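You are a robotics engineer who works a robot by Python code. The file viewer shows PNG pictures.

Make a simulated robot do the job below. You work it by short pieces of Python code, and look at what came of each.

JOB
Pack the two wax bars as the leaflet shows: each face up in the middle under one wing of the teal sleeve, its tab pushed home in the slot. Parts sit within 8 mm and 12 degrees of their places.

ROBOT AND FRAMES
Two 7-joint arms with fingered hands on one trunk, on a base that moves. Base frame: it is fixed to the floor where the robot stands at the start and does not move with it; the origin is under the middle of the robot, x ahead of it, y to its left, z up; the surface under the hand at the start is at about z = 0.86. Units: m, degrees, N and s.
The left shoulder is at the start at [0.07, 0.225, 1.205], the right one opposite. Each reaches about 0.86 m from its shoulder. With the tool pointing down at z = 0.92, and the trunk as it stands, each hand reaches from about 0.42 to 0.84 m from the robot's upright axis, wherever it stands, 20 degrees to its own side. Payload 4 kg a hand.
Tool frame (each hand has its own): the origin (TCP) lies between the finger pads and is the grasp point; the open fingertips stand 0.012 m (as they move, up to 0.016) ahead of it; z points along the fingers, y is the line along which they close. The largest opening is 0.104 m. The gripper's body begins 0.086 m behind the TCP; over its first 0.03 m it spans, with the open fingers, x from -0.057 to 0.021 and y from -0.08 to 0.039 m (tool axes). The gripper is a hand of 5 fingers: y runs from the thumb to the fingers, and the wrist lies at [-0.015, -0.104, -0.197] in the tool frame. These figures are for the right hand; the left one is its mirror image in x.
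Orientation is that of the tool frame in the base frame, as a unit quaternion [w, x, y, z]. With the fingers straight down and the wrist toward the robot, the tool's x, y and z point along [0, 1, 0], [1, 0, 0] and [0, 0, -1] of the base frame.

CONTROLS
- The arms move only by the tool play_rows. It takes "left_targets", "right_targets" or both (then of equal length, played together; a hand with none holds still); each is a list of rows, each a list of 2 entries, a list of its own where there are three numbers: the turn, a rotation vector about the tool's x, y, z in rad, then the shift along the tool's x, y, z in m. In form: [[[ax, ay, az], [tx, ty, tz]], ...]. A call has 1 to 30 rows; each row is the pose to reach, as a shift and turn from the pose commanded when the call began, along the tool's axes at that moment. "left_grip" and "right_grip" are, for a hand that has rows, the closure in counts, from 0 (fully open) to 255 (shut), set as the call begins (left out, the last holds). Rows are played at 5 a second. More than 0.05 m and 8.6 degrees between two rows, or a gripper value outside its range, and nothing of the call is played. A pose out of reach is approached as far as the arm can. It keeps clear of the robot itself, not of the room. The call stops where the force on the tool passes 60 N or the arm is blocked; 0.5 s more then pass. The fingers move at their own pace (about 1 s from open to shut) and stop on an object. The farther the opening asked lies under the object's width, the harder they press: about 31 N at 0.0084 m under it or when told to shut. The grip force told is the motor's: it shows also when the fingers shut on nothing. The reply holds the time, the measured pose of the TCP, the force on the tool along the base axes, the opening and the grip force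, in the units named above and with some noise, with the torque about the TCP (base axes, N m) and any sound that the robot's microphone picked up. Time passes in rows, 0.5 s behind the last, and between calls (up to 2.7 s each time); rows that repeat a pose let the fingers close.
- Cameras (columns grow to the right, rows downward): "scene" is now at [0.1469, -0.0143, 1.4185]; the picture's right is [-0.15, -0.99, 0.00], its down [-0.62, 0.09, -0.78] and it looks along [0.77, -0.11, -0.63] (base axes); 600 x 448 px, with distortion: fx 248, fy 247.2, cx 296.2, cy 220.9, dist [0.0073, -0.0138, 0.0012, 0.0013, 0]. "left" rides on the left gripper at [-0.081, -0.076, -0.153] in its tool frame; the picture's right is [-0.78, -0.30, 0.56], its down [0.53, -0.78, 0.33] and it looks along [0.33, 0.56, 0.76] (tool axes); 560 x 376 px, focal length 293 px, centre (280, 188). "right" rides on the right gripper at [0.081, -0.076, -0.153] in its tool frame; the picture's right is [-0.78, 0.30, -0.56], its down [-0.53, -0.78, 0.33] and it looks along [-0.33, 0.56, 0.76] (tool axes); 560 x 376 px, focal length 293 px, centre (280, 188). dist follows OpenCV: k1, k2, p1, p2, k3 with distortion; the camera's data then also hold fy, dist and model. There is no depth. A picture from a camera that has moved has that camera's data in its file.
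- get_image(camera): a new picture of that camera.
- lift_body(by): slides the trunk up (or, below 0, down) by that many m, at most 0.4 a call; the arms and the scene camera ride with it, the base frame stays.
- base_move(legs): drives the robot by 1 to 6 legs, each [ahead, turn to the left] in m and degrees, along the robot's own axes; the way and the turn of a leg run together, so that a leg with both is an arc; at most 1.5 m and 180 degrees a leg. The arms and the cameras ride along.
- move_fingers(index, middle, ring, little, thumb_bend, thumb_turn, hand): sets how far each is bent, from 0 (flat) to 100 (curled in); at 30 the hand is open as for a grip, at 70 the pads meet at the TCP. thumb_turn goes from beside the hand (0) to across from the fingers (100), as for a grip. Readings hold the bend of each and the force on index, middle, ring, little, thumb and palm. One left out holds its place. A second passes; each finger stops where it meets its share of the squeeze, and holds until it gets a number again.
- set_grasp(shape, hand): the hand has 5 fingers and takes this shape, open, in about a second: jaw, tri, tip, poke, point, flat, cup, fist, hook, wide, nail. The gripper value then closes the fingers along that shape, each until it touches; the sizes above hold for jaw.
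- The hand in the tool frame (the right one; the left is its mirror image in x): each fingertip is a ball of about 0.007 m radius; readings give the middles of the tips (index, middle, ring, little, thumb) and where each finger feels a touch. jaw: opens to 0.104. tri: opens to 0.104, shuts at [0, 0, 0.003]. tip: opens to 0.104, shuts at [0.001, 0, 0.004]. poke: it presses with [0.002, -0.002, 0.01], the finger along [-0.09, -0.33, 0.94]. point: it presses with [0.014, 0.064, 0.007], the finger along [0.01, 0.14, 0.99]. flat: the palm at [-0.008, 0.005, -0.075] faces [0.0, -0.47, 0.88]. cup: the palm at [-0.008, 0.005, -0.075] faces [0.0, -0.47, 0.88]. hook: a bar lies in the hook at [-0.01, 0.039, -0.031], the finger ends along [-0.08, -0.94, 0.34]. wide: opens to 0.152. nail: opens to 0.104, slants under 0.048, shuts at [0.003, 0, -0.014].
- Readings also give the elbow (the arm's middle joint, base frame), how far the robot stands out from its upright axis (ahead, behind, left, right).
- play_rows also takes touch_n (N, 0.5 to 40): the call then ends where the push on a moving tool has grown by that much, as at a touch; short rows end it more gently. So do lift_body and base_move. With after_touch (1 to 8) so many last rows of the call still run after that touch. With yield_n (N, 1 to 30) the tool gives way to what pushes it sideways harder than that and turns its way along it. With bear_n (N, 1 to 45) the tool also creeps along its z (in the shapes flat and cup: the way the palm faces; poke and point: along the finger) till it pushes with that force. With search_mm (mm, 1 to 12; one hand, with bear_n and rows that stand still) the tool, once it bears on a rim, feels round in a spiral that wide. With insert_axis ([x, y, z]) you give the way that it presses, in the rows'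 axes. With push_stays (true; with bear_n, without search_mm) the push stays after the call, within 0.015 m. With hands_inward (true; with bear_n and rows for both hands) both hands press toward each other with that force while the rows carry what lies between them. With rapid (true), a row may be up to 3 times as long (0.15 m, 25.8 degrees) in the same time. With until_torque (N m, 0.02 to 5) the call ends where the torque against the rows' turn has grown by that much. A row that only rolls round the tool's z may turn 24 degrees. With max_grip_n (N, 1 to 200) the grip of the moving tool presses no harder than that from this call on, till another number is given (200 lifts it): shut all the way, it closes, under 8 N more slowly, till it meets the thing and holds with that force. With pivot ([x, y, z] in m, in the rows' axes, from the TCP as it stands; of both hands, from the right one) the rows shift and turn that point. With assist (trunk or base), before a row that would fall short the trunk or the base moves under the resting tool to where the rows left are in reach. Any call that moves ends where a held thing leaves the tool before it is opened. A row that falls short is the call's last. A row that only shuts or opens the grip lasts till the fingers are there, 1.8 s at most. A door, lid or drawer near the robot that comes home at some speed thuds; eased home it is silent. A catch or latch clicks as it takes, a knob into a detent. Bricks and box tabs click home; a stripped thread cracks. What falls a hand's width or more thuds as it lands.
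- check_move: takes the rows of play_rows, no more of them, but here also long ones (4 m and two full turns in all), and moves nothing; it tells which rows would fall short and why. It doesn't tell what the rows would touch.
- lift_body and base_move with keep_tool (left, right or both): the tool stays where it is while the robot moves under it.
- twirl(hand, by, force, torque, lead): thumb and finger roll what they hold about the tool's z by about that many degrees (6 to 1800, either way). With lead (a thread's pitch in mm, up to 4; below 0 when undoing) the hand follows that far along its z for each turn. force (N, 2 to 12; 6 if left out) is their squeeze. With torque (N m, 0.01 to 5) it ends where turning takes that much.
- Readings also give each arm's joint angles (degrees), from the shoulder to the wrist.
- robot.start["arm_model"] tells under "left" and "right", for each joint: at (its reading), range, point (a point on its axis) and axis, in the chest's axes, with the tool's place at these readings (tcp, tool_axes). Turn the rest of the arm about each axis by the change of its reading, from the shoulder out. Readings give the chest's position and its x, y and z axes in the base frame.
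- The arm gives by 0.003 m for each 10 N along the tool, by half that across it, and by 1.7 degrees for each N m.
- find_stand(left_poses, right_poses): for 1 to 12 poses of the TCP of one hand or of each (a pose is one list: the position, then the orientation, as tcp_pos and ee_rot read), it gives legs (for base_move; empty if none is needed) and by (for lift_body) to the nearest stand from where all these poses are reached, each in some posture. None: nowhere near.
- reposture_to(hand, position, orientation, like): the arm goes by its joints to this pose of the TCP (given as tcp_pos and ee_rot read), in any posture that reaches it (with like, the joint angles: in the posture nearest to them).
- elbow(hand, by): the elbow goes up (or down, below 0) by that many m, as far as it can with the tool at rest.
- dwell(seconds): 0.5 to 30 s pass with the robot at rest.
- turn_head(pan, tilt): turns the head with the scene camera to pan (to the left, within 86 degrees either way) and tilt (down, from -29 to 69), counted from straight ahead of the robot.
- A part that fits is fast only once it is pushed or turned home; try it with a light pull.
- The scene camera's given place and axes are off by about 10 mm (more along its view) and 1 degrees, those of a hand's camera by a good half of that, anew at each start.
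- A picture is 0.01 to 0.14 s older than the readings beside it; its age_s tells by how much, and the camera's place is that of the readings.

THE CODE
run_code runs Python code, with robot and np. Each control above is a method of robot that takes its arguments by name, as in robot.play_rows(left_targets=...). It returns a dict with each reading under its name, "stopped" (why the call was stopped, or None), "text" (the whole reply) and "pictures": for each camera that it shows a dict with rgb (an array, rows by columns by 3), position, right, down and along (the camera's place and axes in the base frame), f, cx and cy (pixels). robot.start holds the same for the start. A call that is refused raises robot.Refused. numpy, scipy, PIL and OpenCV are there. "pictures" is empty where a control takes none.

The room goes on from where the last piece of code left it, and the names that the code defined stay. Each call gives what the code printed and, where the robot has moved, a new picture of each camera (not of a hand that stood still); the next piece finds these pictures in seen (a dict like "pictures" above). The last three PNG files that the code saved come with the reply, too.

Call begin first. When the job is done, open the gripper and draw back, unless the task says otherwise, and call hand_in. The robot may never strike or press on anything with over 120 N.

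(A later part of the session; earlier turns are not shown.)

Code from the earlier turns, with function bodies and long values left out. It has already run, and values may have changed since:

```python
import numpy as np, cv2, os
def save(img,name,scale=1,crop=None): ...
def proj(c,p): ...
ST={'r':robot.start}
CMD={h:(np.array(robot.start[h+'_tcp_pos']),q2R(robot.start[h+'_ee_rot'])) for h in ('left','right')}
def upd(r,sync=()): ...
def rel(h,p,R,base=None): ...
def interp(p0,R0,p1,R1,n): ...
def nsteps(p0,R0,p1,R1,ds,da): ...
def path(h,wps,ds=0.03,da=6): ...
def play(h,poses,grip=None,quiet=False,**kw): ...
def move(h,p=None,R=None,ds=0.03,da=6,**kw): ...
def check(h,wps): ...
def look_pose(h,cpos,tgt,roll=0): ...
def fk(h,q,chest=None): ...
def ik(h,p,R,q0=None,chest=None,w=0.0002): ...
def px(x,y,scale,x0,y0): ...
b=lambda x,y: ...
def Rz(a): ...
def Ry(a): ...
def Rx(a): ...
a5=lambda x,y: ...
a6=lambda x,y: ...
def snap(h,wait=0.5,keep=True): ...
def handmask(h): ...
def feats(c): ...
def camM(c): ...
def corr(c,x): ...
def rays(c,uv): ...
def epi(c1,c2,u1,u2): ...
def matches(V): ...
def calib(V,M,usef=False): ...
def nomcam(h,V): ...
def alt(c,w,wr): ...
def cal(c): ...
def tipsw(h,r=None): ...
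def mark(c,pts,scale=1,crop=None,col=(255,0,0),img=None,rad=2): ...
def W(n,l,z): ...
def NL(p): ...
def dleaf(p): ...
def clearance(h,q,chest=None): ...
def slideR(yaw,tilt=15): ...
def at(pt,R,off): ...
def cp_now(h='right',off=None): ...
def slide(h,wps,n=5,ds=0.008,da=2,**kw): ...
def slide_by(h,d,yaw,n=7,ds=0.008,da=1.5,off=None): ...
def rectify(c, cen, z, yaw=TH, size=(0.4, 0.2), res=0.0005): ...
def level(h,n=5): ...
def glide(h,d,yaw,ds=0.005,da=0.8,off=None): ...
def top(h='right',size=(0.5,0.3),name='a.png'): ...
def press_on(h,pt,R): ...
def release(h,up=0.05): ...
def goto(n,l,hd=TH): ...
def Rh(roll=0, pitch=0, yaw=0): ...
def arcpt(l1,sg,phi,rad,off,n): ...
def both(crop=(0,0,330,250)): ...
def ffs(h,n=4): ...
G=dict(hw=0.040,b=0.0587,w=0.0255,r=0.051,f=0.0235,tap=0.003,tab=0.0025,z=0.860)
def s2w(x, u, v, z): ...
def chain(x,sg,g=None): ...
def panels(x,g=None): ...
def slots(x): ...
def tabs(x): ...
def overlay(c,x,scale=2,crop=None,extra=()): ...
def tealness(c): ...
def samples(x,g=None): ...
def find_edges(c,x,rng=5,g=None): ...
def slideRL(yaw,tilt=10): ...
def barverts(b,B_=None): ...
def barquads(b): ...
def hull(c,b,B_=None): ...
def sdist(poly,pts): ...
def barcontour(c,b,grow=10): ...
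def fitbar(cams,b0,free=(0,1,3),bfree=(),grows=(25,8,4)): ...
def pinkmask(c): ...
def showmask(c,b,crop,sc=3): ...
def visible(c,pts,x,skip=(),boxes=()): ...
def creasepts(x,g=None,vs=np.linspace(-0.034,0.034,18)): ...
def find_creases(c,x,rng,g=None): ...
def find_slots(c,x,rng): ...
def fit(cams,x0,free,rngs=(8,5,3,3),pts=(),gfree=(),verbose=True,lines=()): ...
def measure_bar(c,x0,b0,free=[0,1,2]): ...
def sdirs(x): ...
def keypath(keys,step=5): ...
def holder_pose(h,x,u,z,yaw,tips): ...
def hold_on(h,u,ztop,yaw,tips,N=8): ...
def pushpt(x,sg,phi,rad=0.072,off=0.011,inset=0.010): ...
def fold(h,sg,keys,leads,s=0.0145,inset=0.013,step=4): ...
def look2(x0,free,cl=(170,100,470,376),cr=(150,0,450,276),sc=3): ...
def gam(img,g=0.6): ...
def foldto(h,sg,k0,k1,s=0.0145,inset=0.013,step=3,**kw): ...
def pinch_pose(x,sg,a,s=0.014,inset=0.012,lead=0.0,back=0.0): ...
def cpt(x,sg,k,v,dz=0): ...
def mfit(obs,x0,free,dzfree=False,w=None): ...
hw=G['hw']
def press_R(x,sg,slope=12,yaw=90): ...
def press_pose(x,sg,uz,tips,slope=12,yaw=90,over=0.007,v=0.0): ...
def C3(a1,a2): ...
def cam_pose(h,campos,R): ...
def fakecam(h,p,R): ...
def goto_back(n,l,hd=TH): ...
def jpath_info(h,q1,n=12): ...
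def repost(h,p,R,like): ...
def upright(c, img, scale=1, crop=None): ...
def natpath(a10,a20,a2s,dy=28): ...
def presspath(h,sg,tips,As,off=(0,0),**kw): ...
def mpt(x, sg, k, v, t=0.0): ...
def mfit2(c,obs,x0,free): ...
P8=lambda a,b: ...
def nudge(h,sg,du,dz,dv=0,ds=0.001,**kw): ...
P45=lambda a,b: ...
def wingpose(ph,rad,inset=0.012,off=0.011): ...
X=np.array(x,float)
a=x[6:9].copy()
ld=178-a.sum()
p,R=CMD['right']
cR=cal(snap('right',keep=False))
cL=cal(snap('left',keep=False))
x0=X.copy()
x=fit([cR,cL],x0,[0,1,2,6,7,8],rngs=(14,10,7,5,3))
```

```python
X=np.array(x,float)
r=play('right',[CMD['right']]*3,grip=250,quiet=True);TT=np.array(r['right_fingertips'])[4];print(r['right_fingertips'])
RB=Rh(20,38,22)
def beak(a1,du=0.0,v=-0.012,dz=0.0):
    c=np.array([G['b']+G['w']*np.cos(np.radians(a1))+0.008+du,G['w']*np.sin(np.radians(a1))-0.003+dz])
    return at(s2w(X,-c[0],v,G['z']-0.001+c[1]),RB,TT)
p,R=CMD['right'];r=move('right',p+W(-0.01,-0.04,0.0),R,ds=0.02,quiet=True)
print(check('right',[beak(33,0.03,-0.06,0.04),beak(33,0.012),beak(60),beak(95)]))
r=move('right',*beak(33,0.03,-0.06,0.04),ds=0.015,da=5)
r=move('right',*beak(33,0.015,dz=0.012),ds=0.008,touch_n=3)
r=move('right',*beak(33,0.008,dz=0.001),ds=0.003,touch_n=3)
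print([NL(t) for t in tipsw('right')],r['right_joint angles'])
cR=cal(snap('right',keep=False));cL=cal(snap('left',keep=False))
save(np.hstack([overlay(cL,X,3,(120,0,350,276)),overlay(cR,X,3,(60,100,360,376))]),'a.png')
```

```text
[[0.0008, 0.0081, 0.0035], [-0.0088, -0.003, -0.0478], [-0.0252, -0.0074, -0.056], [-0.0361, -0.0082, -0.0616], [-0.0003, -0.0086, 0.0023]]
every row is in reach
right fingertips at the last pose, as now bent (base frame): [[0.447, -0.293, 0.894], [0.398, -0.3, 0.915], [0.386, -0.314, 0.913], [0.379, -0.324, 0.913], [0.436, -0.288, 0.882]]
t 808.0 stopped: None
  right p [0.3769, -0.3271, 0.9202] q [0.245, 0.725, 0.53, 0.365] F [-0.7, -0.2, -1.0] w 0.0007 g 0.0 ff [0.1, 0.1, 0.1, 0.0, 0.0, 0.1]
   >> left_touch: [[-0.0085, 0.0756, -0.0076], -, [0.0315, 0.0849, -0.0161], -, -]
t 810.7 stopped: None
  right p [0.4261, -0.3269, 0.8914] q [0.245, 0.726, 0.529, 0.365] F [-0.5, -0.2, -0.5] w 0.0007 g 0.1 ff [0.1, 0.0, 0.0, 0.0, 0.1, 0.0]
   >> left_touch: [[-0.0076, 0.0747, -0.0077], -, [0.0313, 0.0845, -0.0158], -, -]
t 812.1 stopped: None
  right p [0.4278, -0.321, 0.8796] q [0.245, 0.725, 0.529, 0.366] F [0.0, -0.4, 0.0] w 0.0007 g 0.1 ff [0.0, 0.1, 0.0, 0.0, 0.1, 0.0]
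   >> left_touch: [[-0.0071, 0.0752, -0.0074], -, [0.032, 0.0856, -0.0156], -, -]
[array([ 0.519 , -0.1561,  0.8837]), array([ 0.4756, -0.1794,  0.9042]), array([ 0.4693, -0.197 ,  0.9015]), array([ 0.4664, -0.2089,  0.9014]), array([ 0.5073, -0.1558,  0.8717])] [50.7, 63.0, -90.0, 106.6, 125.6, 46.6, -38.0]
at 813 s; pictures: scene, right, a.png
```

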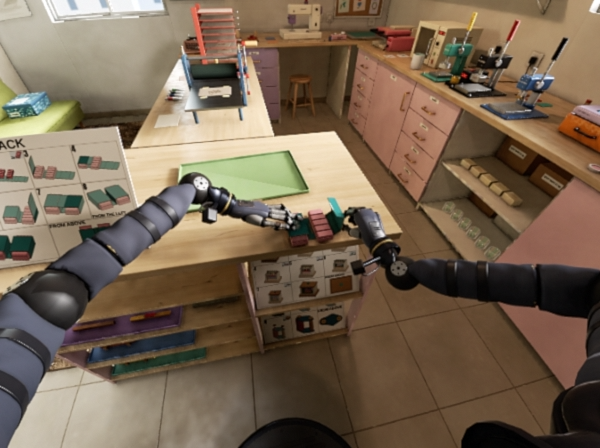

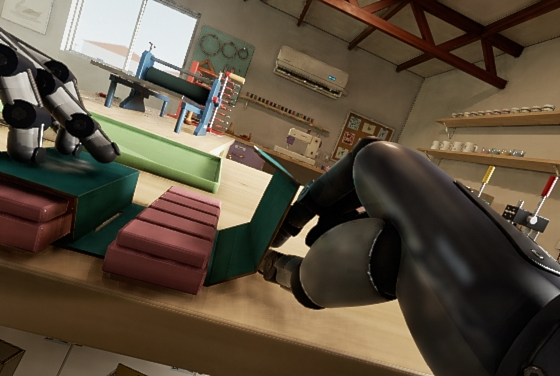

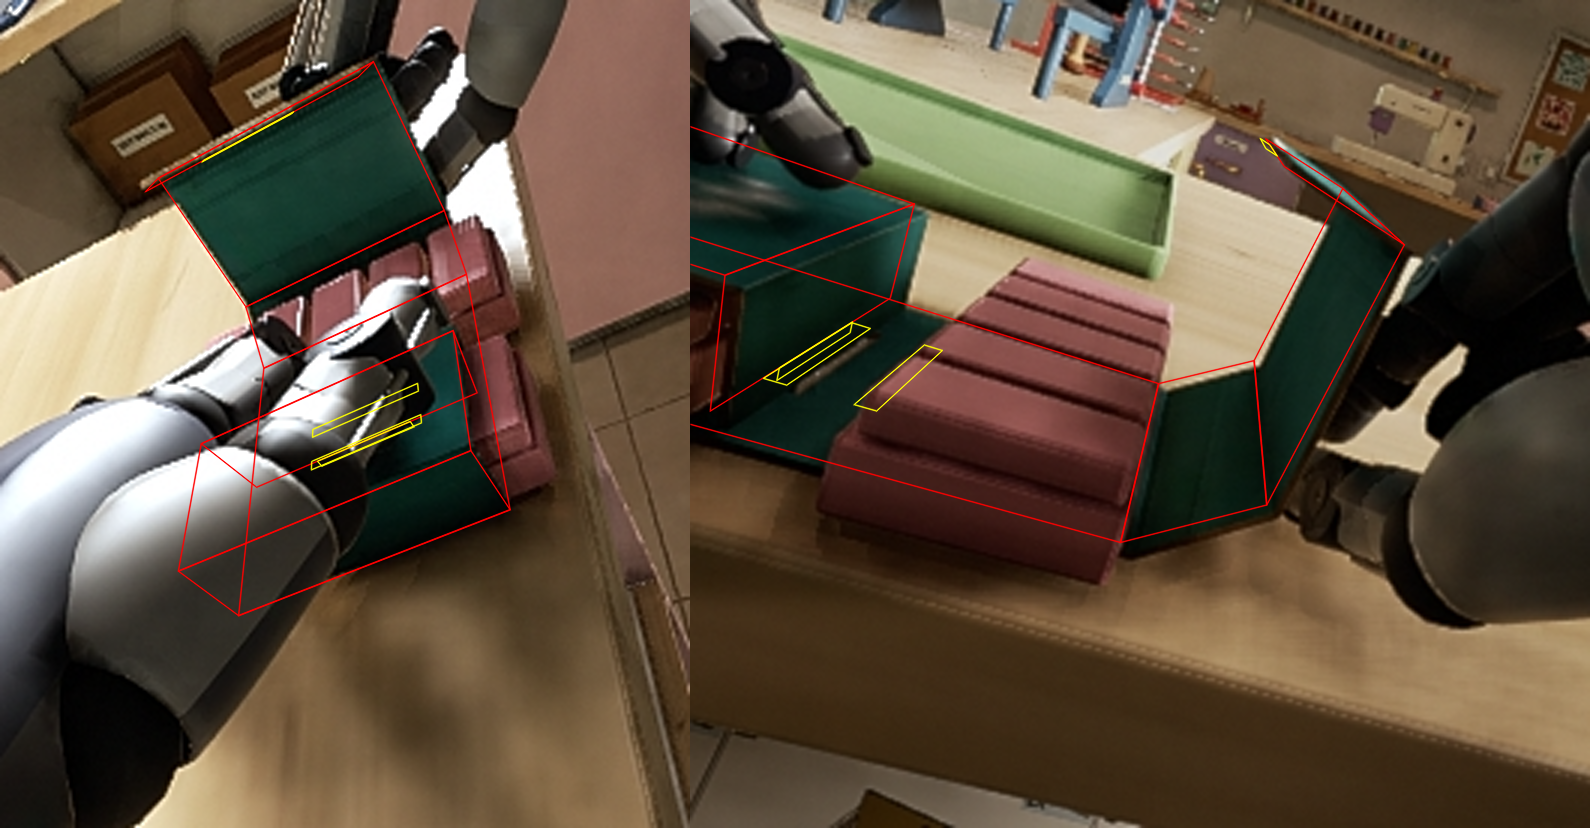

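```python
RB=Rh(30,38,22)
r=move('right',*beak(33,0.005,dz=0.0005),ds=0.002,da=4,quiet=True)
r=move('right',*beak(33,0.0),ds=0.002,quiet=True);print(r['right_finger forces'])
for a0 in (33,44,55,66):
    r=play('right',[beak(a0+k*11/3) for k in (1,2,3)],quiet=True);print(a0+11,r['right_finger forces'],r['right_contact_force'],r['left_contact_force'],r.get('right_touch'))
    if max(r['right_finger forces'])>6: break
cR=cal(snap('right',keep=False));cL=cal(snap('left',keep=False))
x0=X.copy();x0[6:9]=[75,50,84];x=fit([cR,cL],x0,[0,1,2,6,7,8],rngs=(14,10,7,5,3))
save(np.hstack([overlay(cL,x,3,(120,0,350,276)),overlay(cR,x,3,(60,100,360,376))]),'a.png')
```

```text
[0.0, 0.0, 0.0, 0.1, 2.1, 0.0]
44 [0.0, 0.0, 0.0, 0.0, 3.1, 0.0] [-1.7, -2.2, -0.7] [-0.3, 2.4, 5.6] [None, None, None, None, [0.0062, -0.0213, -0.0139]]
55 [0.0, 0.0, 0.0, 0.1, 3.2, 0.1] [-1.7, -2.6, 0.3] [0.0, 1.1, 4.8] [None, None, None, None, [0.0084, -0.0221, -0.013]]
66 [0.1, 0.0, 0.0, 0.0, 2.8, 0.0] [-1.5, -2.9, -1.5] [0.9, 2.4, 4.8] [None, None, None, None, [0.0071, -0.0096, 0.0006]]
77 [0.0, 0.1, 0.0, 0.0, 3.3, 0.0] [-1.6, -2.9, -1.5] [1.6, 2.1, 4.6] [None, None, None, None, [0.0059, -0.0096, 0.0024]]
fit [ 0.5166 -0.059 ] [ 0.3 82.9 97.7 84.8 76.5 50.1 82.7] n [(63, 5, 0), (39, 1, 0)] med 0.5 {}
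at 820 s; pictures: scene, right, a.png
```

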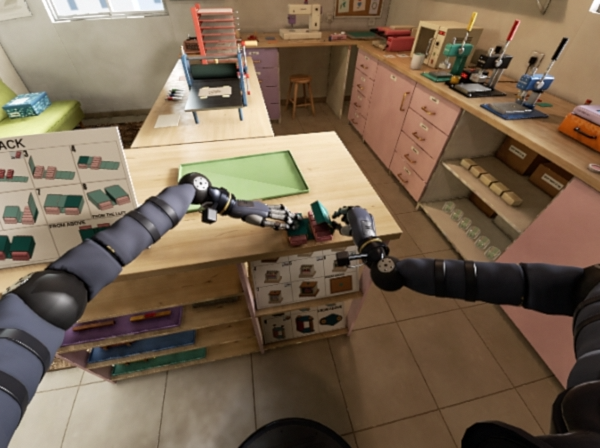

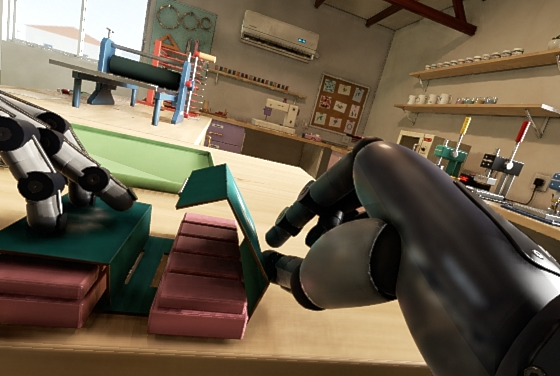

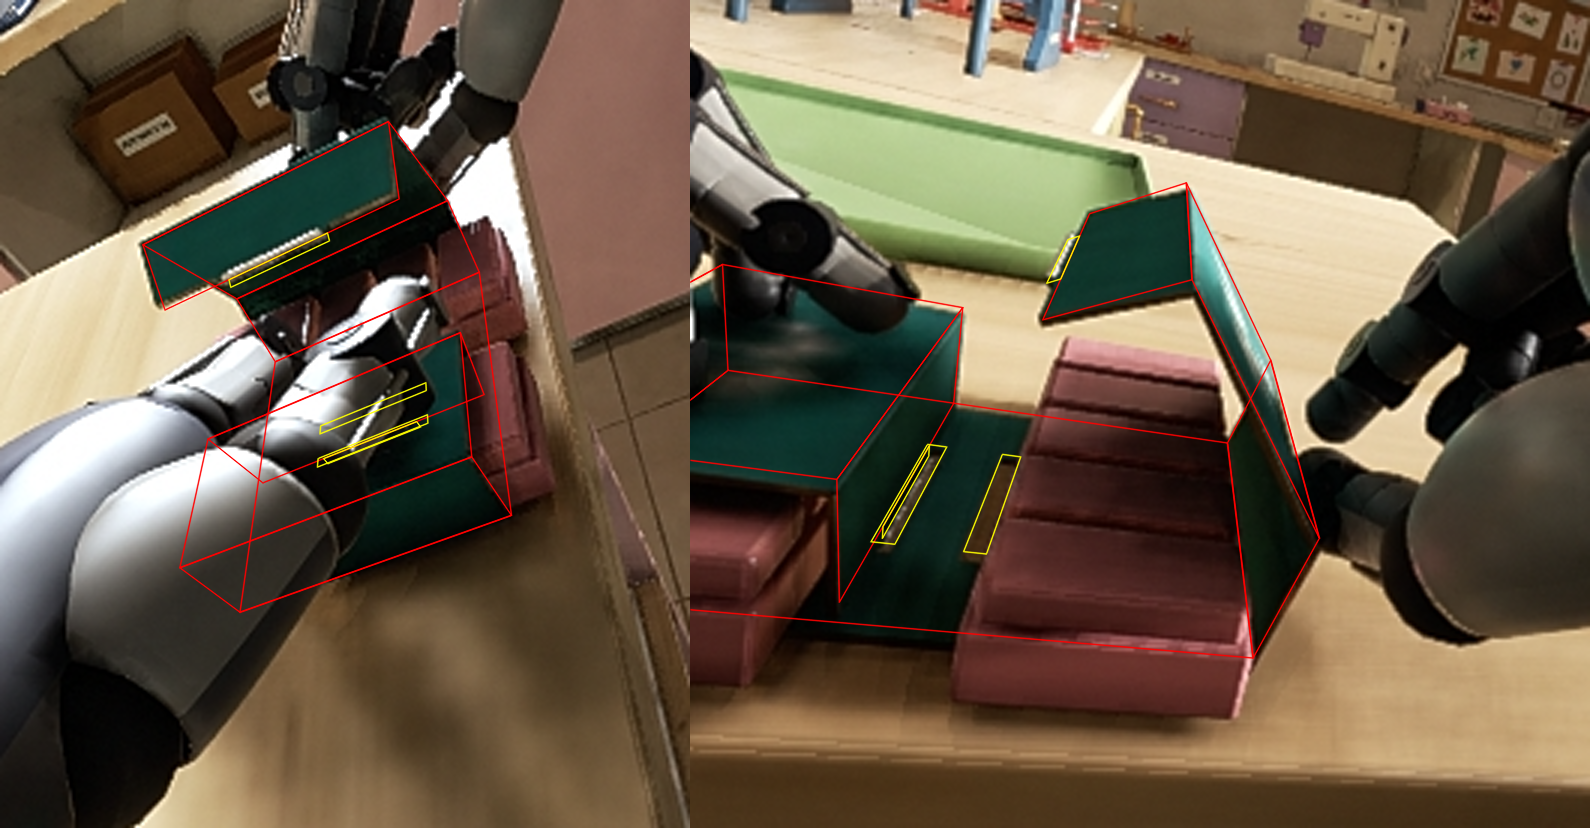

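```python
for a0 in (77,86):
    r=play('right',[beak(a0+k*3,dz=-0.001) for k in (1,2,3)],quiet=True);print(a0+9,r['right_finger forces'],r['right_contact_force'],r['left_contact_force'],r.get('right_touch'))
    if max(r['right_finger forces'])>6: break
cR=cal(snap('right',keep=False));cL=cal(snap('left',keep=False))
x0=x.copy();x0[6:9]=[93,50,83];x=fit([cR,cL],x0,[0,1,2,6,7,8],rngs=(14,10,7,5,3))
save(np.hstack([overlay(cL,x,3,(120,0,350,276)),overlay(cR,x,3,(60,100,360,376))]),'b.png')
r=move('right',*beak(95,0.018,dz=-0.001),ds=0.003)
cR=cal(snap('right',keep=False));cL=cal(snap('left',keep=False))
x0=x.copy();x0[6:9]=[78,50,83];x=fit([cR,cL],x0,[0,1,2,6,7,8],rngs=(16,12,8,5,3))
save(np.hstack([overlay(cL,x,3,(120,0,350,276)),overlay(cR,x,3,(60,100,360,376))]),'a.png')
```

```text
86 [0.0, 0.1, 0.0, 0.0, 3.3, 0.0] [-2.1, -2.2, -0.3] [1.1, 2.2, 5.7] [None, None, None, None, [0.0059, -0.009, 0.0034]]
95 [0.0, 0.0, 0.0, 0.0, 3.9, 0.1] [-2.6, -2.7, 2.1] [1.3, 3.1, 5.7] [None, None, None, None, [0.0038, -0.0097, 0.0094]]
fit [ 0.5171 -0.0604] [-0.1 82.9 97.7 84.8 96.3 47.4 80.2] n [(67, 4, 0), (33, 1, 0)] med 0.5 {}
t 824.8 stopped: None
  right p [0.4336, -0.3082, 0.8886] q [0.212, 0.772, 0.462, 0.382] F [-0.9, 1.0, 0.7] w 0.0021 g 0.0 ff [0.1, 0.0, 0.1, 0.1, 0.0, 0.0]
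   >> left_touch: [[-0.0078, 0.0751, -0.0077], -, [0.0324, 0.0858, -0.0146], -, -]
fit [ 0.5172 -0.0587] [-1.1 82.9 97.7 84.8 95.2 50.7 81.5] n [(64, 2, 0), (36, 1, 0)] med 0.48 {}
at 826 s; pictures: scene, right, b.png, a.png
```

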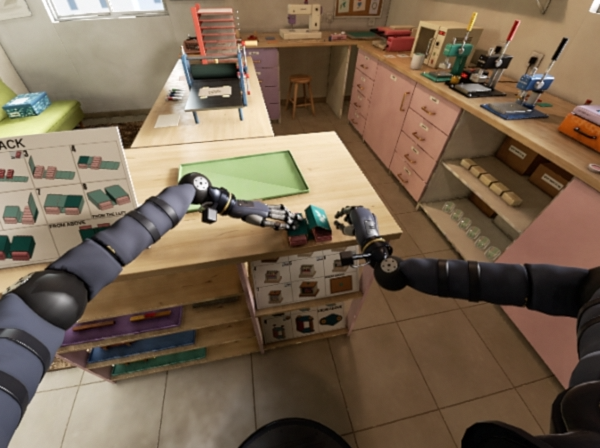

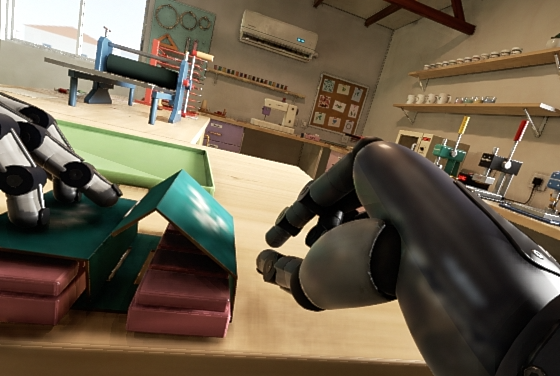

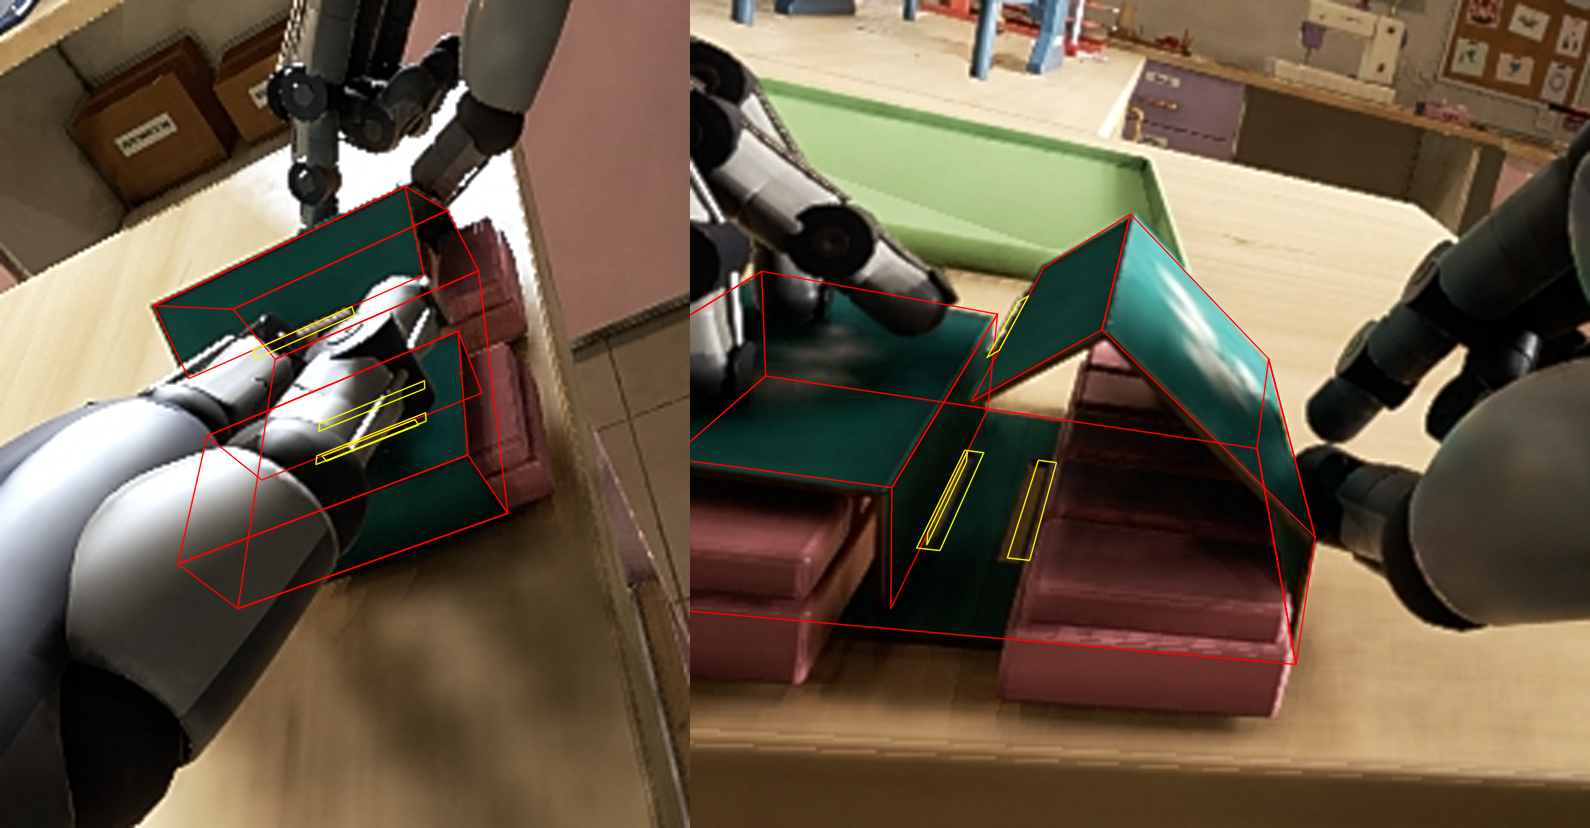

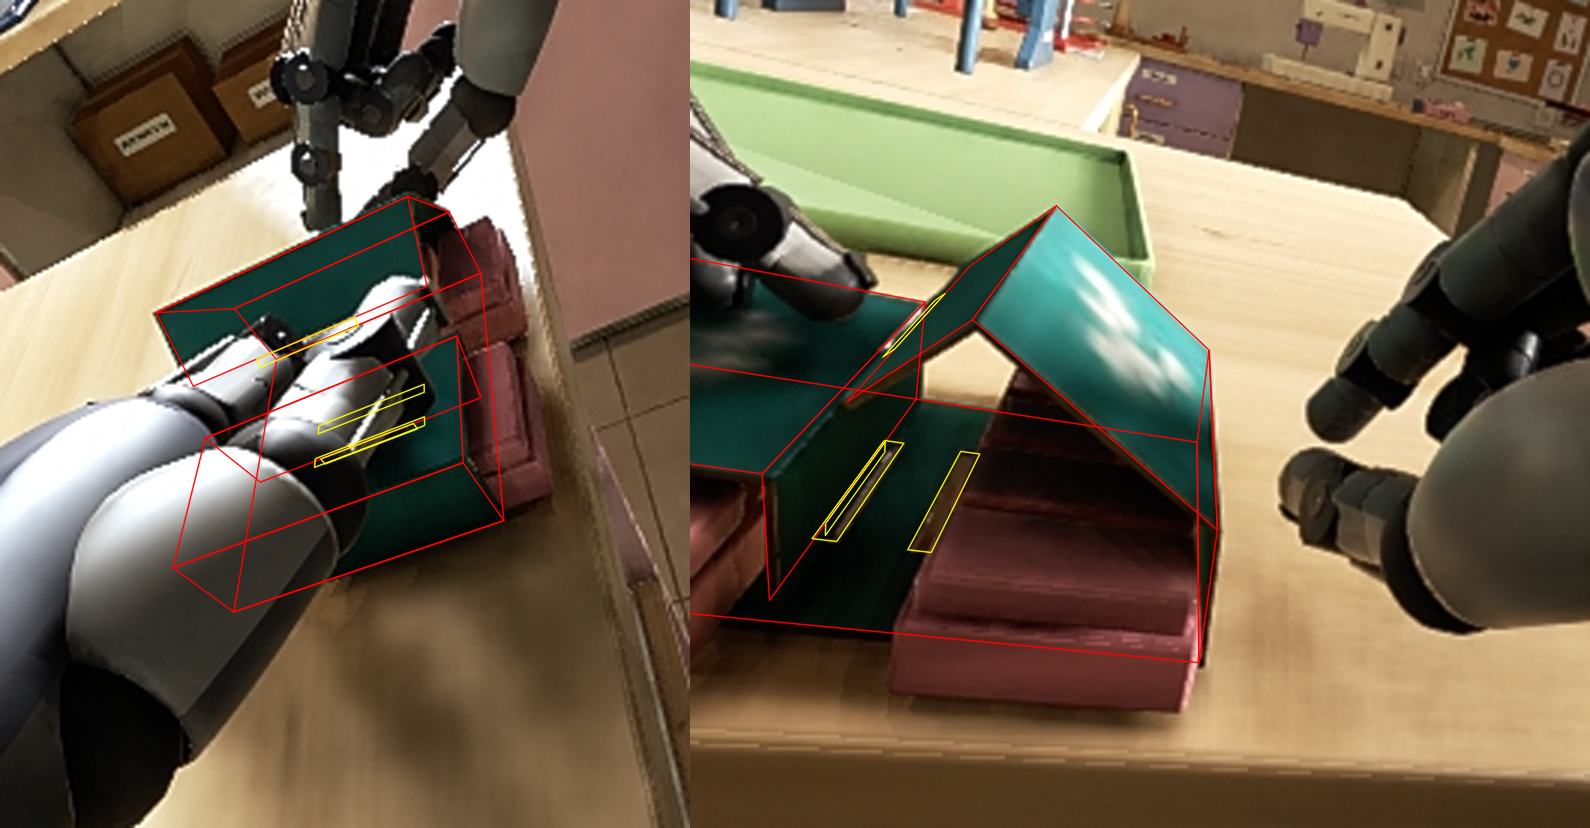

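```python
save(gam(cR['rgb'],0.6),'b.png',scale=7,crop=(70,160,250,340))
```

```text
at 826 s; pictures: b.png
```

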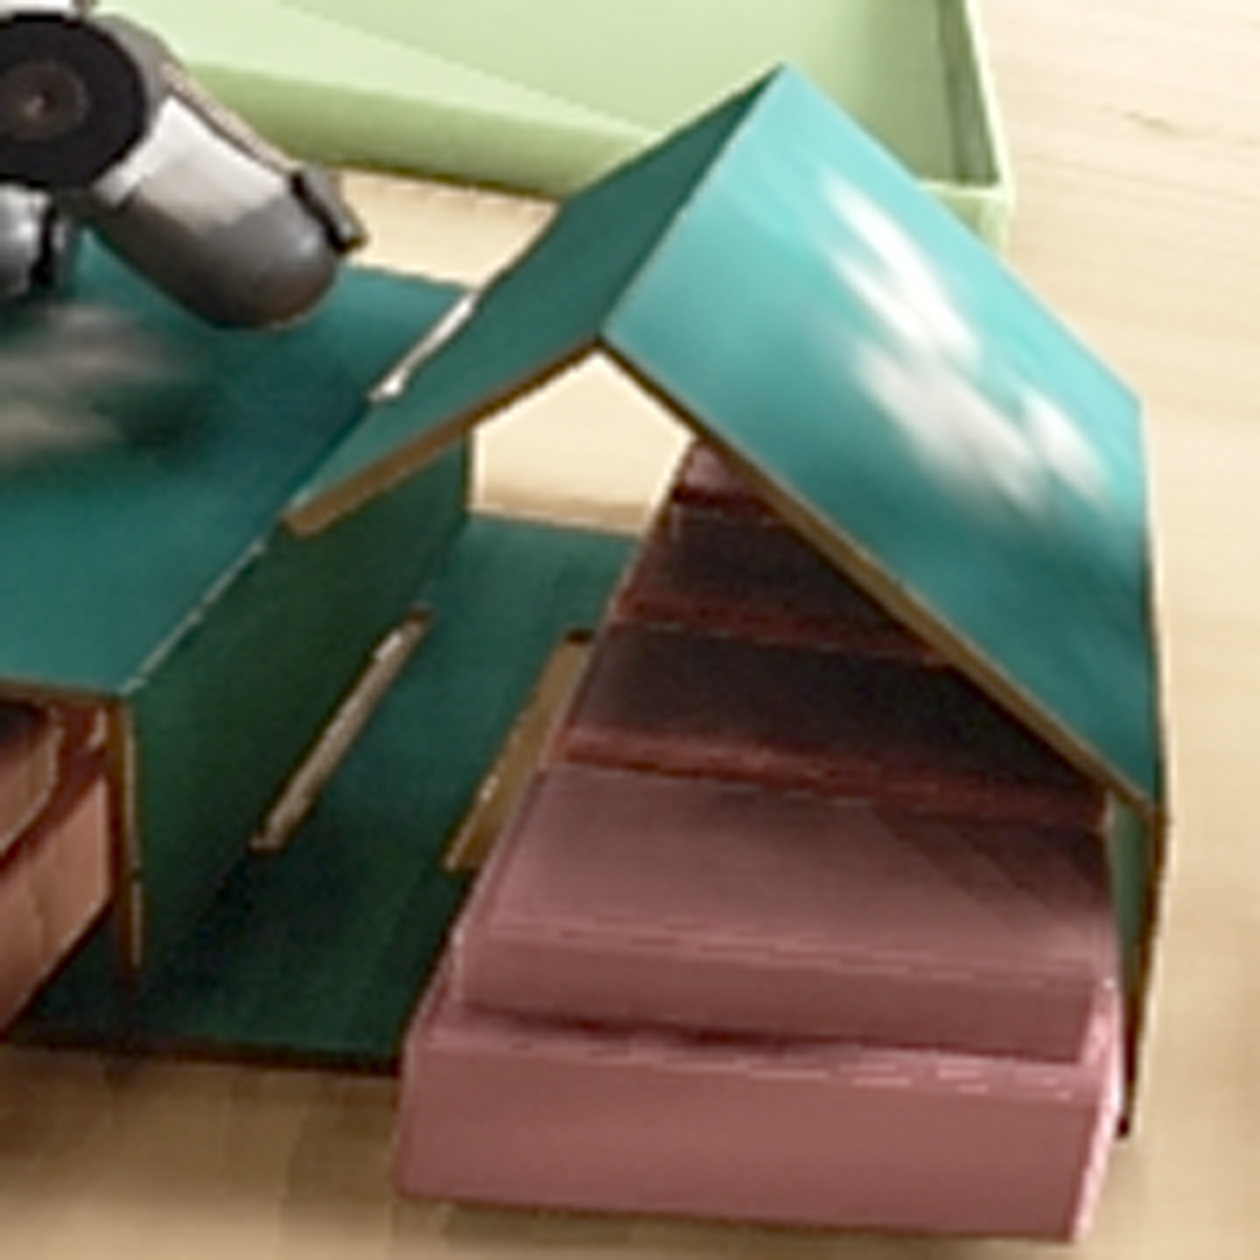

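```python
P7=lambda a,b:px(a,b,7,70,160)
obs=[(lambda x:s2w(x,-0.0059,-0.019,G['z']),P7(441,870)),(lambda x:s2w(x,-0.0059,0.019,G['z']),P7(563,630)),(lambda x:s2w(x,0.0059,-0.019,G['z']),P7(273,852)),(lambda x:s2w(x,0.0059,0.019,G['z']),P7(433,610)),
 (lambda x:s2w(x,-G['b'],-hw,G['z']-0.001),P7(1122,1132)),(lambda x:mpt(x,-1,1,-hw),P7(1157,812)),(lambda x:mpt(x,-1,2,-hw),P7(600,343)),(lambda x:mpt(x,-1,3,-hw+0.003),P7(290,524)),
 (lambda x:mpt(x,-1,2,hw,0.001),P7(787,64)),(lambda x:mpt(x,-1,1,hw,0.001),P7(1140,400)),(lambda x:mpt(x,-1,4,-0.016,0.001),P7(372,395)),(lambda x:mpt(x,-1,4,0.016,0.001),P7(468,293)),
 (lambda x:mpt(x,1,2,-hw),P7(118,700)),(lambda x:mpt(x,1,3,-hw+0.003),P7(128,980))]
x=mfit2(cR,obs,x,[0,1,2,6,7,8]);print(np.round(chain(x,-1)*1000,1))
def land(a1,a3):
    from scipy.optimize import brentq
    f=lambda a2:chain(np.r_[0,0,0,a1,a2,a3,0,0,0],1)[4][1]-0.001
    a2=brentq(f,60,125);return round(a2,1),round(chain(np.r_[0,0,0,a1,a2,a3,0,0,0],1)[4][0]*1000,1)
for a1 in (80,82,84,86,88,90,x[6]): print(a1,land(a1,x[8]))
print('left',land(82.4,84.2))
```

```text
[ 0.5176 -0.0589] [-0.3 82.9 97.7 84.8 95.9 50.2 79.5] res [ 0.7 -1.5 -0.2  0.   1.  -1.5 -0.6  0.3  0.3 -0.8  0.9  1.2 -0.9 -0.2  0.4 -0.1 -0.7 -0.4  0.2  0.1 -1.4  1.7  1.8 -2.5 -0.9 -0.1 -0.1  1.7]
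[[58.7  0. ]
 [56.1 25.4]
 [13.7 53.8]
 [-2.7 37. ]
 [-4.5 35.2]]
80 (98.5, np.float64(6.7))
82 (96.7, np.float64(5.9))
84 (94.8, np.float64(5.1))
86 (92.9, np.float64(4.2))
88 (90.9, np.float64(3.4))
90 (88.9, np.float64(2.5))
95.90884594150872 (82.9, np.float64(-0.2))
left (95.9, np.float64(7.7))
at 826 s; pictures: none, as the robot has not moved
```

```python
X=np.array(x,float)
p,R=CMD['right'];r=move('right',p+W(-0.03,-0.01,0.05),R,ds=0.015,quiet=True)
p,R=CMD['right'];r=move('right',p+W(-0.05,0.0,0.02),R,ds=0.025,quiet=True)
r=play('right',[CMD['right']],max_grip_n=200,quiet=True)
r=upd(robot.set_grasp(shape='poke',hand='right'));r=upd(robot.dwell(seconds=1.0));TK=np.array(r['right_fingertips']);print(r['right_bend'],TK)
print('left tips',[np.round(NL(t)-[X[0],X[1],G['z']],3) for t in tipsw('left')])
RK=Rh(-15,15,-8)
def poke(a,s,gap=0.0,inset=0.015):
    xx=X.copy();xx[6:9]=a;ch=chain(xx,-1);psi=np.radians(sum(a));d=np.array([np.cos(psi),np.sin(psi)]);m=np.array([np.sin(psi),-np.cos(psi)])
    q=ch[2]+s*d+(0.008+gap)*m
    return at(s2w(X,-q[0],-hw+inset,G['z']-0.001+q[1]),RK,TK[0])
print(check('right',[poke(X[6:9],0.005,0.02,-0.04),poke(X[6:9],0.005),poke((87,38,126),0.015)]))
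r=move('right',*poke(X[6:9],0.005,0.02,-0.04),ds=0.015,da=5)
cR=cal(snap('right',keep=False));cL=cal(snap('left',keep=False))
save(np.hstack([overlay(cL,X,3,(120,0,350,276)),overlay(cR,X,3,(130,100,430,376))]),'a.png')
```

```text
[71.0, 93.0, 95.0, 96.0, 100.0, 100.0] [[ 0.0031 -0.0004  0.0028]
 [-0.0097 -0.0046 -0.0469]
 [-0.0249 -0.0061 -0.0545]
 [-0.0371 -0.0093 -0.0619]
 [ 0.0056 -0.0035 -0.041 ]]
left tips [array([-0.02 ,  0.047,  0.033]), array([0.006, 0.02 , 0.039]), array([0.019, 0.045, 0.032]), array([0.044, 0.061, 0.034]), array([-0.045,  0.069,  0.069])]
every row is in reach
right fingertips at the last pose, as now bent (base frame): [[0.437, -0.239, 0.916], [0.388, -0.228, 0.928], [0.374, -0.238, 0.932], [0.362, -0.246, 0.935], [0.399, -0.217, 0.924]]
t 834.3 stopped: None
  right p [0.3895, -0.1938, 0.9338] q [0.559, 0.618, 0.495, 0.246] F [0.1, 0.3, 0.5] w 0.0 g 0.1 ff [0.0, 0.0, 0.0, 0.0, 0.1, 0.0]
   >> left_touch: [[-0.007, 0.0754, -0.008], -, [0.0319, 0.0865, -0.0146], -, -]
at 835 s; pictures: scene, right, a.png
```

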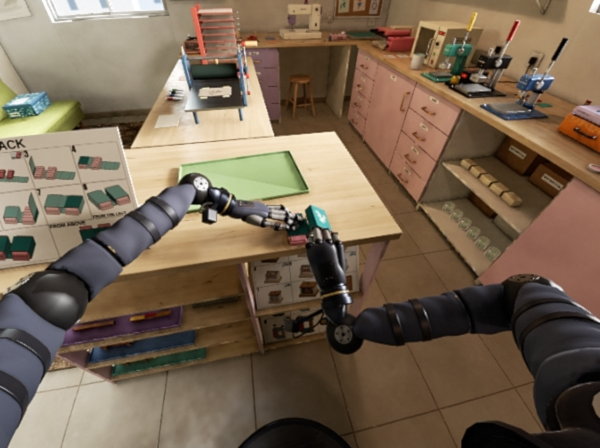

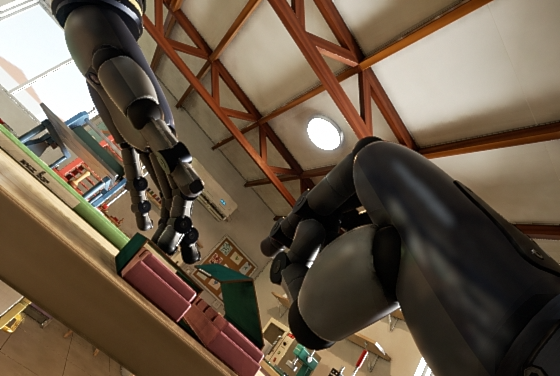

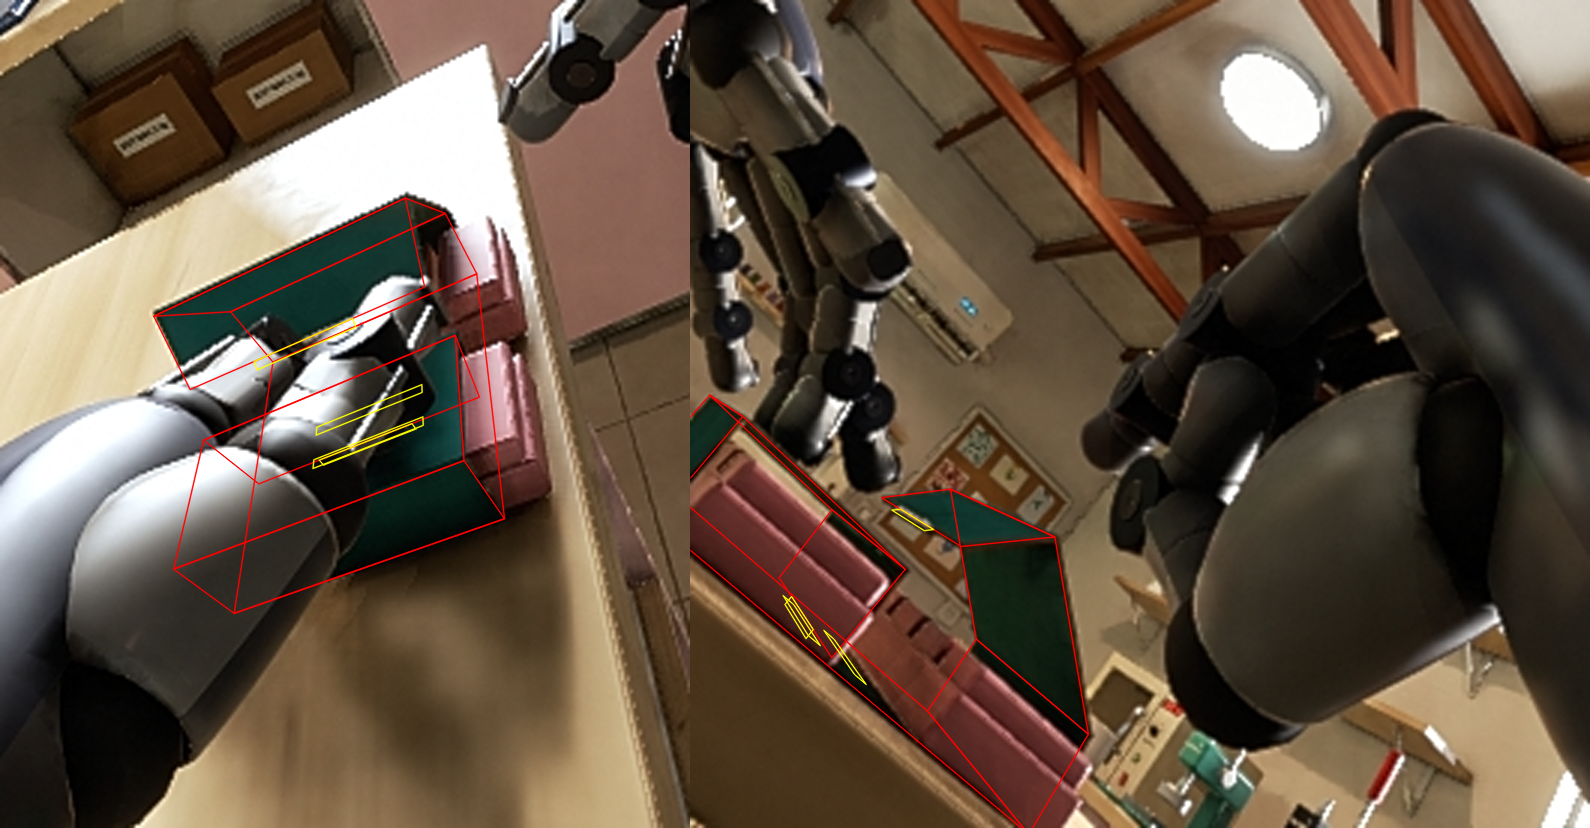

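```python
A=X[6:9].copy()
r=move('right',*poke(A,0.005,0.008),ds=0.008,touch_n=3)
for g in (0.005,0.003,0.002,0.001,0,-0.001,-0.002,-0.003):
    r=play('right',[poke(A,0.005,g)],quiet=True);print(g,r['right_finger forces'],r.get('right_touch'))
    if r['right_finger forces'][0]>0.5: break
for i in range(7):
    r=nudge('right',-1,0.001,0.0)
    if r['right_finger forces'][0]>5: break
cR=cal(snap('right',keep=False));cL=cal(snap('left',keep=False));print(ST['r'].get('right_touch'))
save(np.hstack([overlay(cL,X,3,(120,0,350,276)),overlay(cR,X,4,(200,169,425,376))]),'a.png')
```

```text
t 838.0 stopped: None
  right p [0.4395, -0.2229, 0.9224] q [0.559, 0.618, 0.495, 0.246] F [0.2, -0.3, -0.4] w 0.0 g 0.0 ff [0.1, 0.1, 0.1, 0.0, 0.0, 0.0]
   >> left_touch: [[-0.0075, 0.0748, -0.0076], -, [0.0321, 0.0859, -0.0149], -, -]
0.005 [0.1, 0.0, 0.1, 0.0, 0.1, 0.0] None
0.003 [0.0, 0.0, 0.1, 0.1, 0.0, 0.1] None
0.002 [0.1, 0.0, 0.0, 0.0, 0.0, 0.0] None
0.001 [0.0, 0.0, 0.0, 0.1, 0.0, 0.0] None
0 [0.0, 0.0, 0.0, 0.0, 0.0, 0.0] None
-0.001 [0.0, 0.0, 0.0, 0.0, 0.0, 0.1] None
-0.002 [0.5, 0.0, 0.0, 0.1, 0.0, 0.0] [[-0.0007, -0.0036, 0.0051], None, None, None, None]
-0.003 [0.7, 0.0, 0.1, 0.1, 0.0, 0.1] [[-0.0014, -0.0043, 0.0049], None, None, None, None]
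nudge 0.001 0.0 [1.3, 0.0, 0.0, 0.1, 0.0, 0.0] [0.1, 0.9, 0.8] None [ 0.4877 -0.0693  0.9166] []
nudge 0.001 0.0 [1.6, 0.0, 0.0, 0.0, 0.0, 0.0] [0.3, 0.8, 1.2] None [ 0.4901 -0.0696  0.9166] []
nudge 0.001 0.0 [1.6, 0.0, 0.0, 0.0, 0.1, 0.1] [0.2, 0.4, 0.3] None [ 0.4875 -0.0701  0.9162] []
nudge 0.001 0.0 [1.9, 0.0, 0.0, 0.0, 0.0, 0.0] [1.0, 0.9, 0.9] None [ 0.4896 -0.0721  0.916 ] []
nudge 0.001 0.0 [2.0, 0.1, 0.0, 0.1, 0.0, 0.0] [1.2, 0.8, 1.9] None [ 0.4894 -0.0723  0.9163] []
nudge 0.001 0.0 [2.1, 0.0, 0.0, 0.0, 0.1, 0.0] [2.1, 1.4, 1.3] None [ 0.4886 -0.0731  0.9147] []
nudge 0.001 0.0 [1.9, 0.0, 0.0, 0.0, 0.0, 0.0] [1.9, 1.4, 1.0] None [ 0.4883 -0.0734  0.9149] []
[[-0.0021, -0.0036, 0.0047], None, None, None, None]
at 848 s; pictures: scene, right, a.png
```

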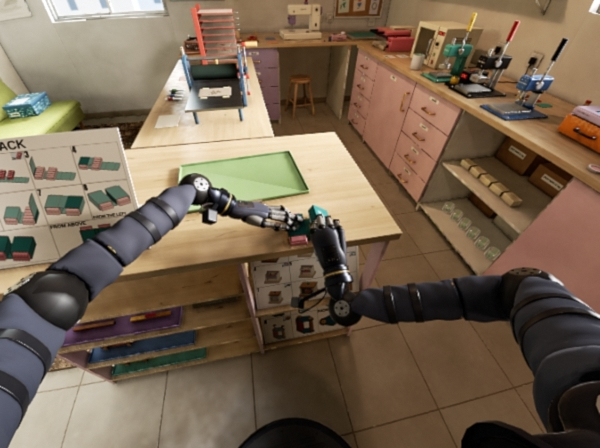

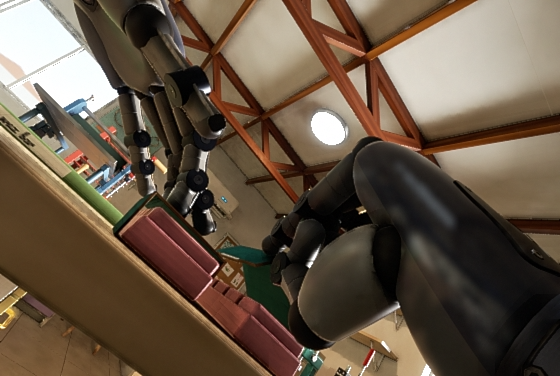

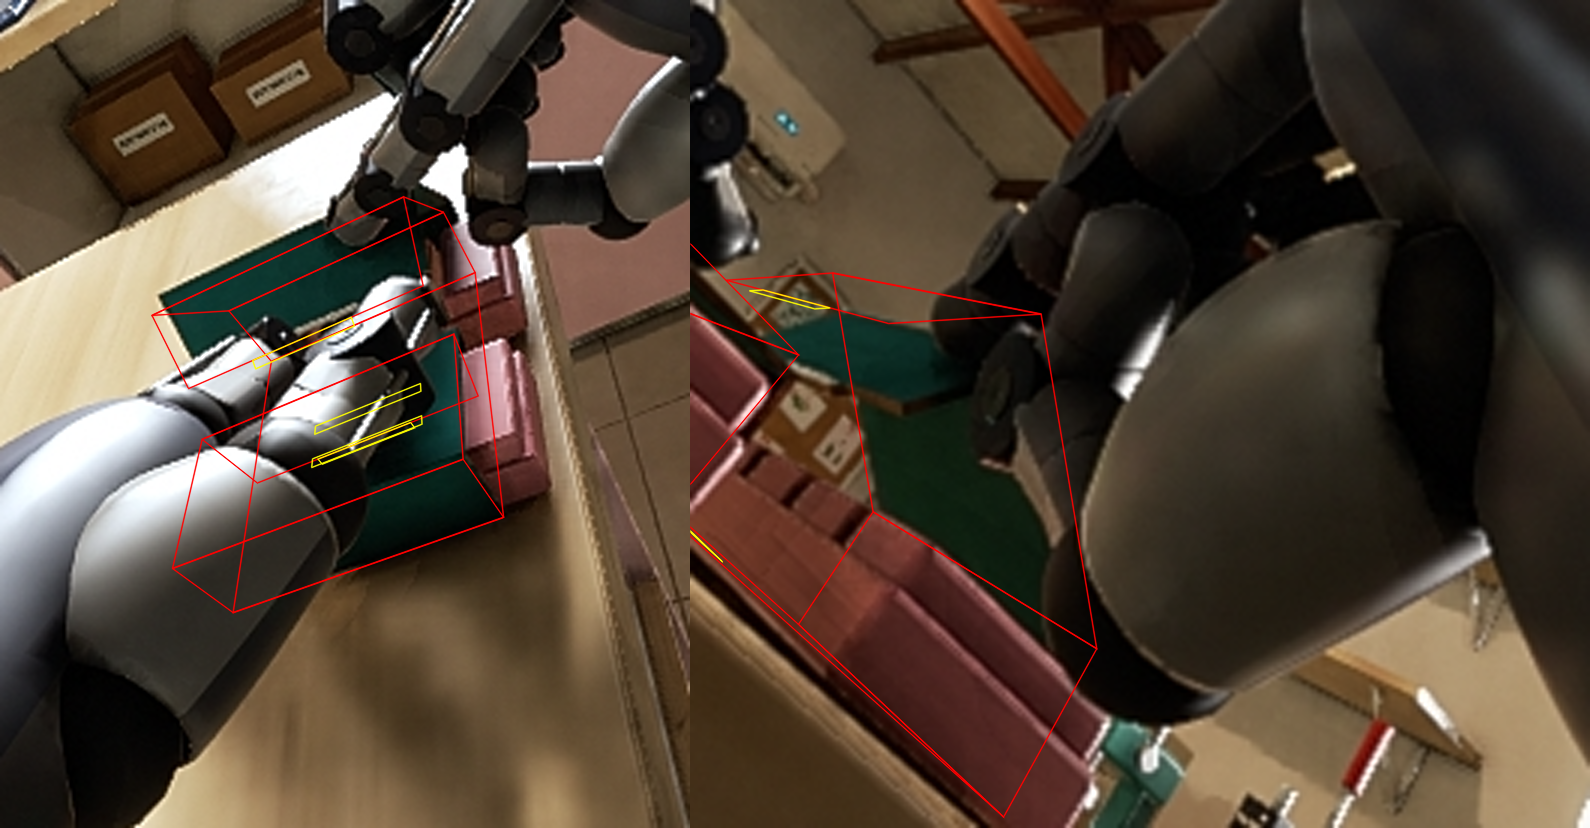

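```python
r=nudge('right',-1,-0.009,0.002,ds=0.003);r=nudge('right',-1,-0.005,0.008,ds=0.004)
r=nudge('right',-1,0.0,0.0,dv=-0.04,ds=0.012)
RV=Rh(25,35,15)
def viewpose(): return cam_pose('right',s2w(X,-0.012,-0.175,G['z']+0.085),RV)
p,R=viewpose();print(NL(p)-[X[0],X[1],G['z']])
def toview():
    p,R=viewpose();p0=CMD['right'][0];pm=np.array(p);pm[2]=max(p[2],0.945)
    return play('right',path('right',[(pm+W(-0.04,0,0),R),(p,R)],0.015,5),touch_n=None) if False else play('right',path('right',[(pm+W(-0.04,0,0),R),(p,R)],0.015,5))
c=fakecam('right',p,R);print(proj(c,s2w(X,-0.008,0,G['z'])),proj(c,s2w(X,-0.06,-hw,G['z']+0.025)))
```

```text
nudge -0.009 0.002 [0.0, 0.1, 0.1, 0.1, 0.0, 0.0] [0.1, 1.2, -0.7] None [ 0.4876 -0.0653  0.9198] []
nudge -0.005 0.008 [0.0, 0.0, 0.0, 0.0, 0.0, 0.0] [0.7, 0.1, -0.6] None [ 0.4884 -0.061   0.9263] []
nudge 0.0 0.0 [0.0, 0.0, 0.0, 0.0, 0.1, 0.0] [-0.1, 0.5, -0.2] None [ 0.4471 -0.0608  0.9244] []
[-0.0087 -0.0765  0.0248]
[[157.1199 259.9861]] [[265.0024 265.8525]]
at 852 s; pictures: scene, right
```

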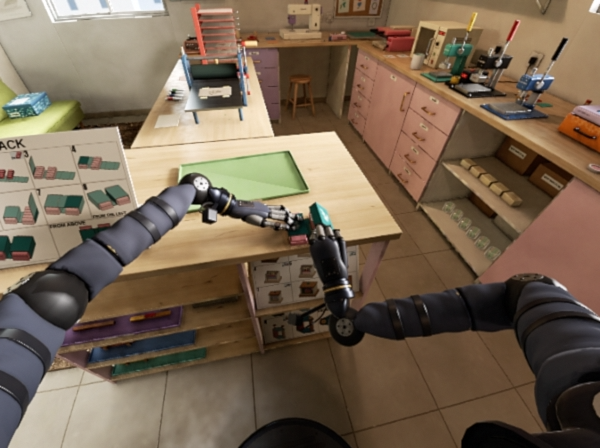

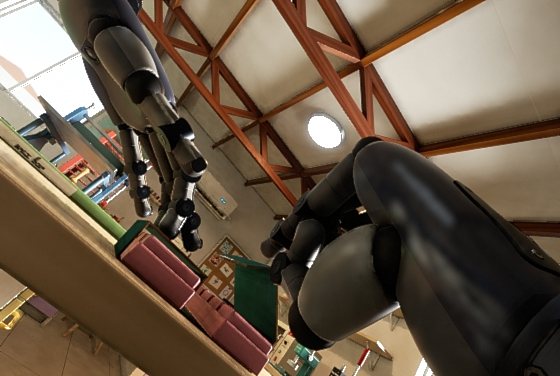

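```python
def viewpose(): return cam_pose('right',s2w(X,-0.022,-0.185,G['z']+0.095),RV)
def toview():
    p,R=viewpose();pm=np.array(p)+W(-0.05,0,0);pm[2]=0.935
    return play('right',path('right',[(pm,R),(p,R)],0.015,5))
r=toview()
cR=cal(snap('right',keep=False));cL=cal(snap('left',keep=False))
x0=X.copy();x0[6:9]=[85,50,82];x=fit([cR],x0,[0,1,2,6,7,8],rngs=(16,12,8,5,3))
save(overlay(cR,x,4,(60,120,310,340)),'a.png');save(gam(cR['rgb'],0.6),'b.png',scale=7,crop=(90,130,280,320))
```

```text
t 854.8 stopped: None
  right p [0.4225, -0.3025, 0.8961] q [0.265, 0.767, 0.445, 0.379] F [0.7, 0.3, -0.1] w 0.0 g 0.1 ff [0.0, 0.0, 0.0, 0.1, 0.0, 0.1]
   >> left_touch: [[-0.0072, 0.0755, -0.0082], -, [0.0308, 0.0862, -0.0164], -, -]
fit [ 0.5105 -0.0609] [-2.3 82.9 97.7 84.8 88.4 44.7 82.6] n [(75, 4, 0)] med 0.37 {}
at 856 s; pictures: scene, right, a.png, b.png
```

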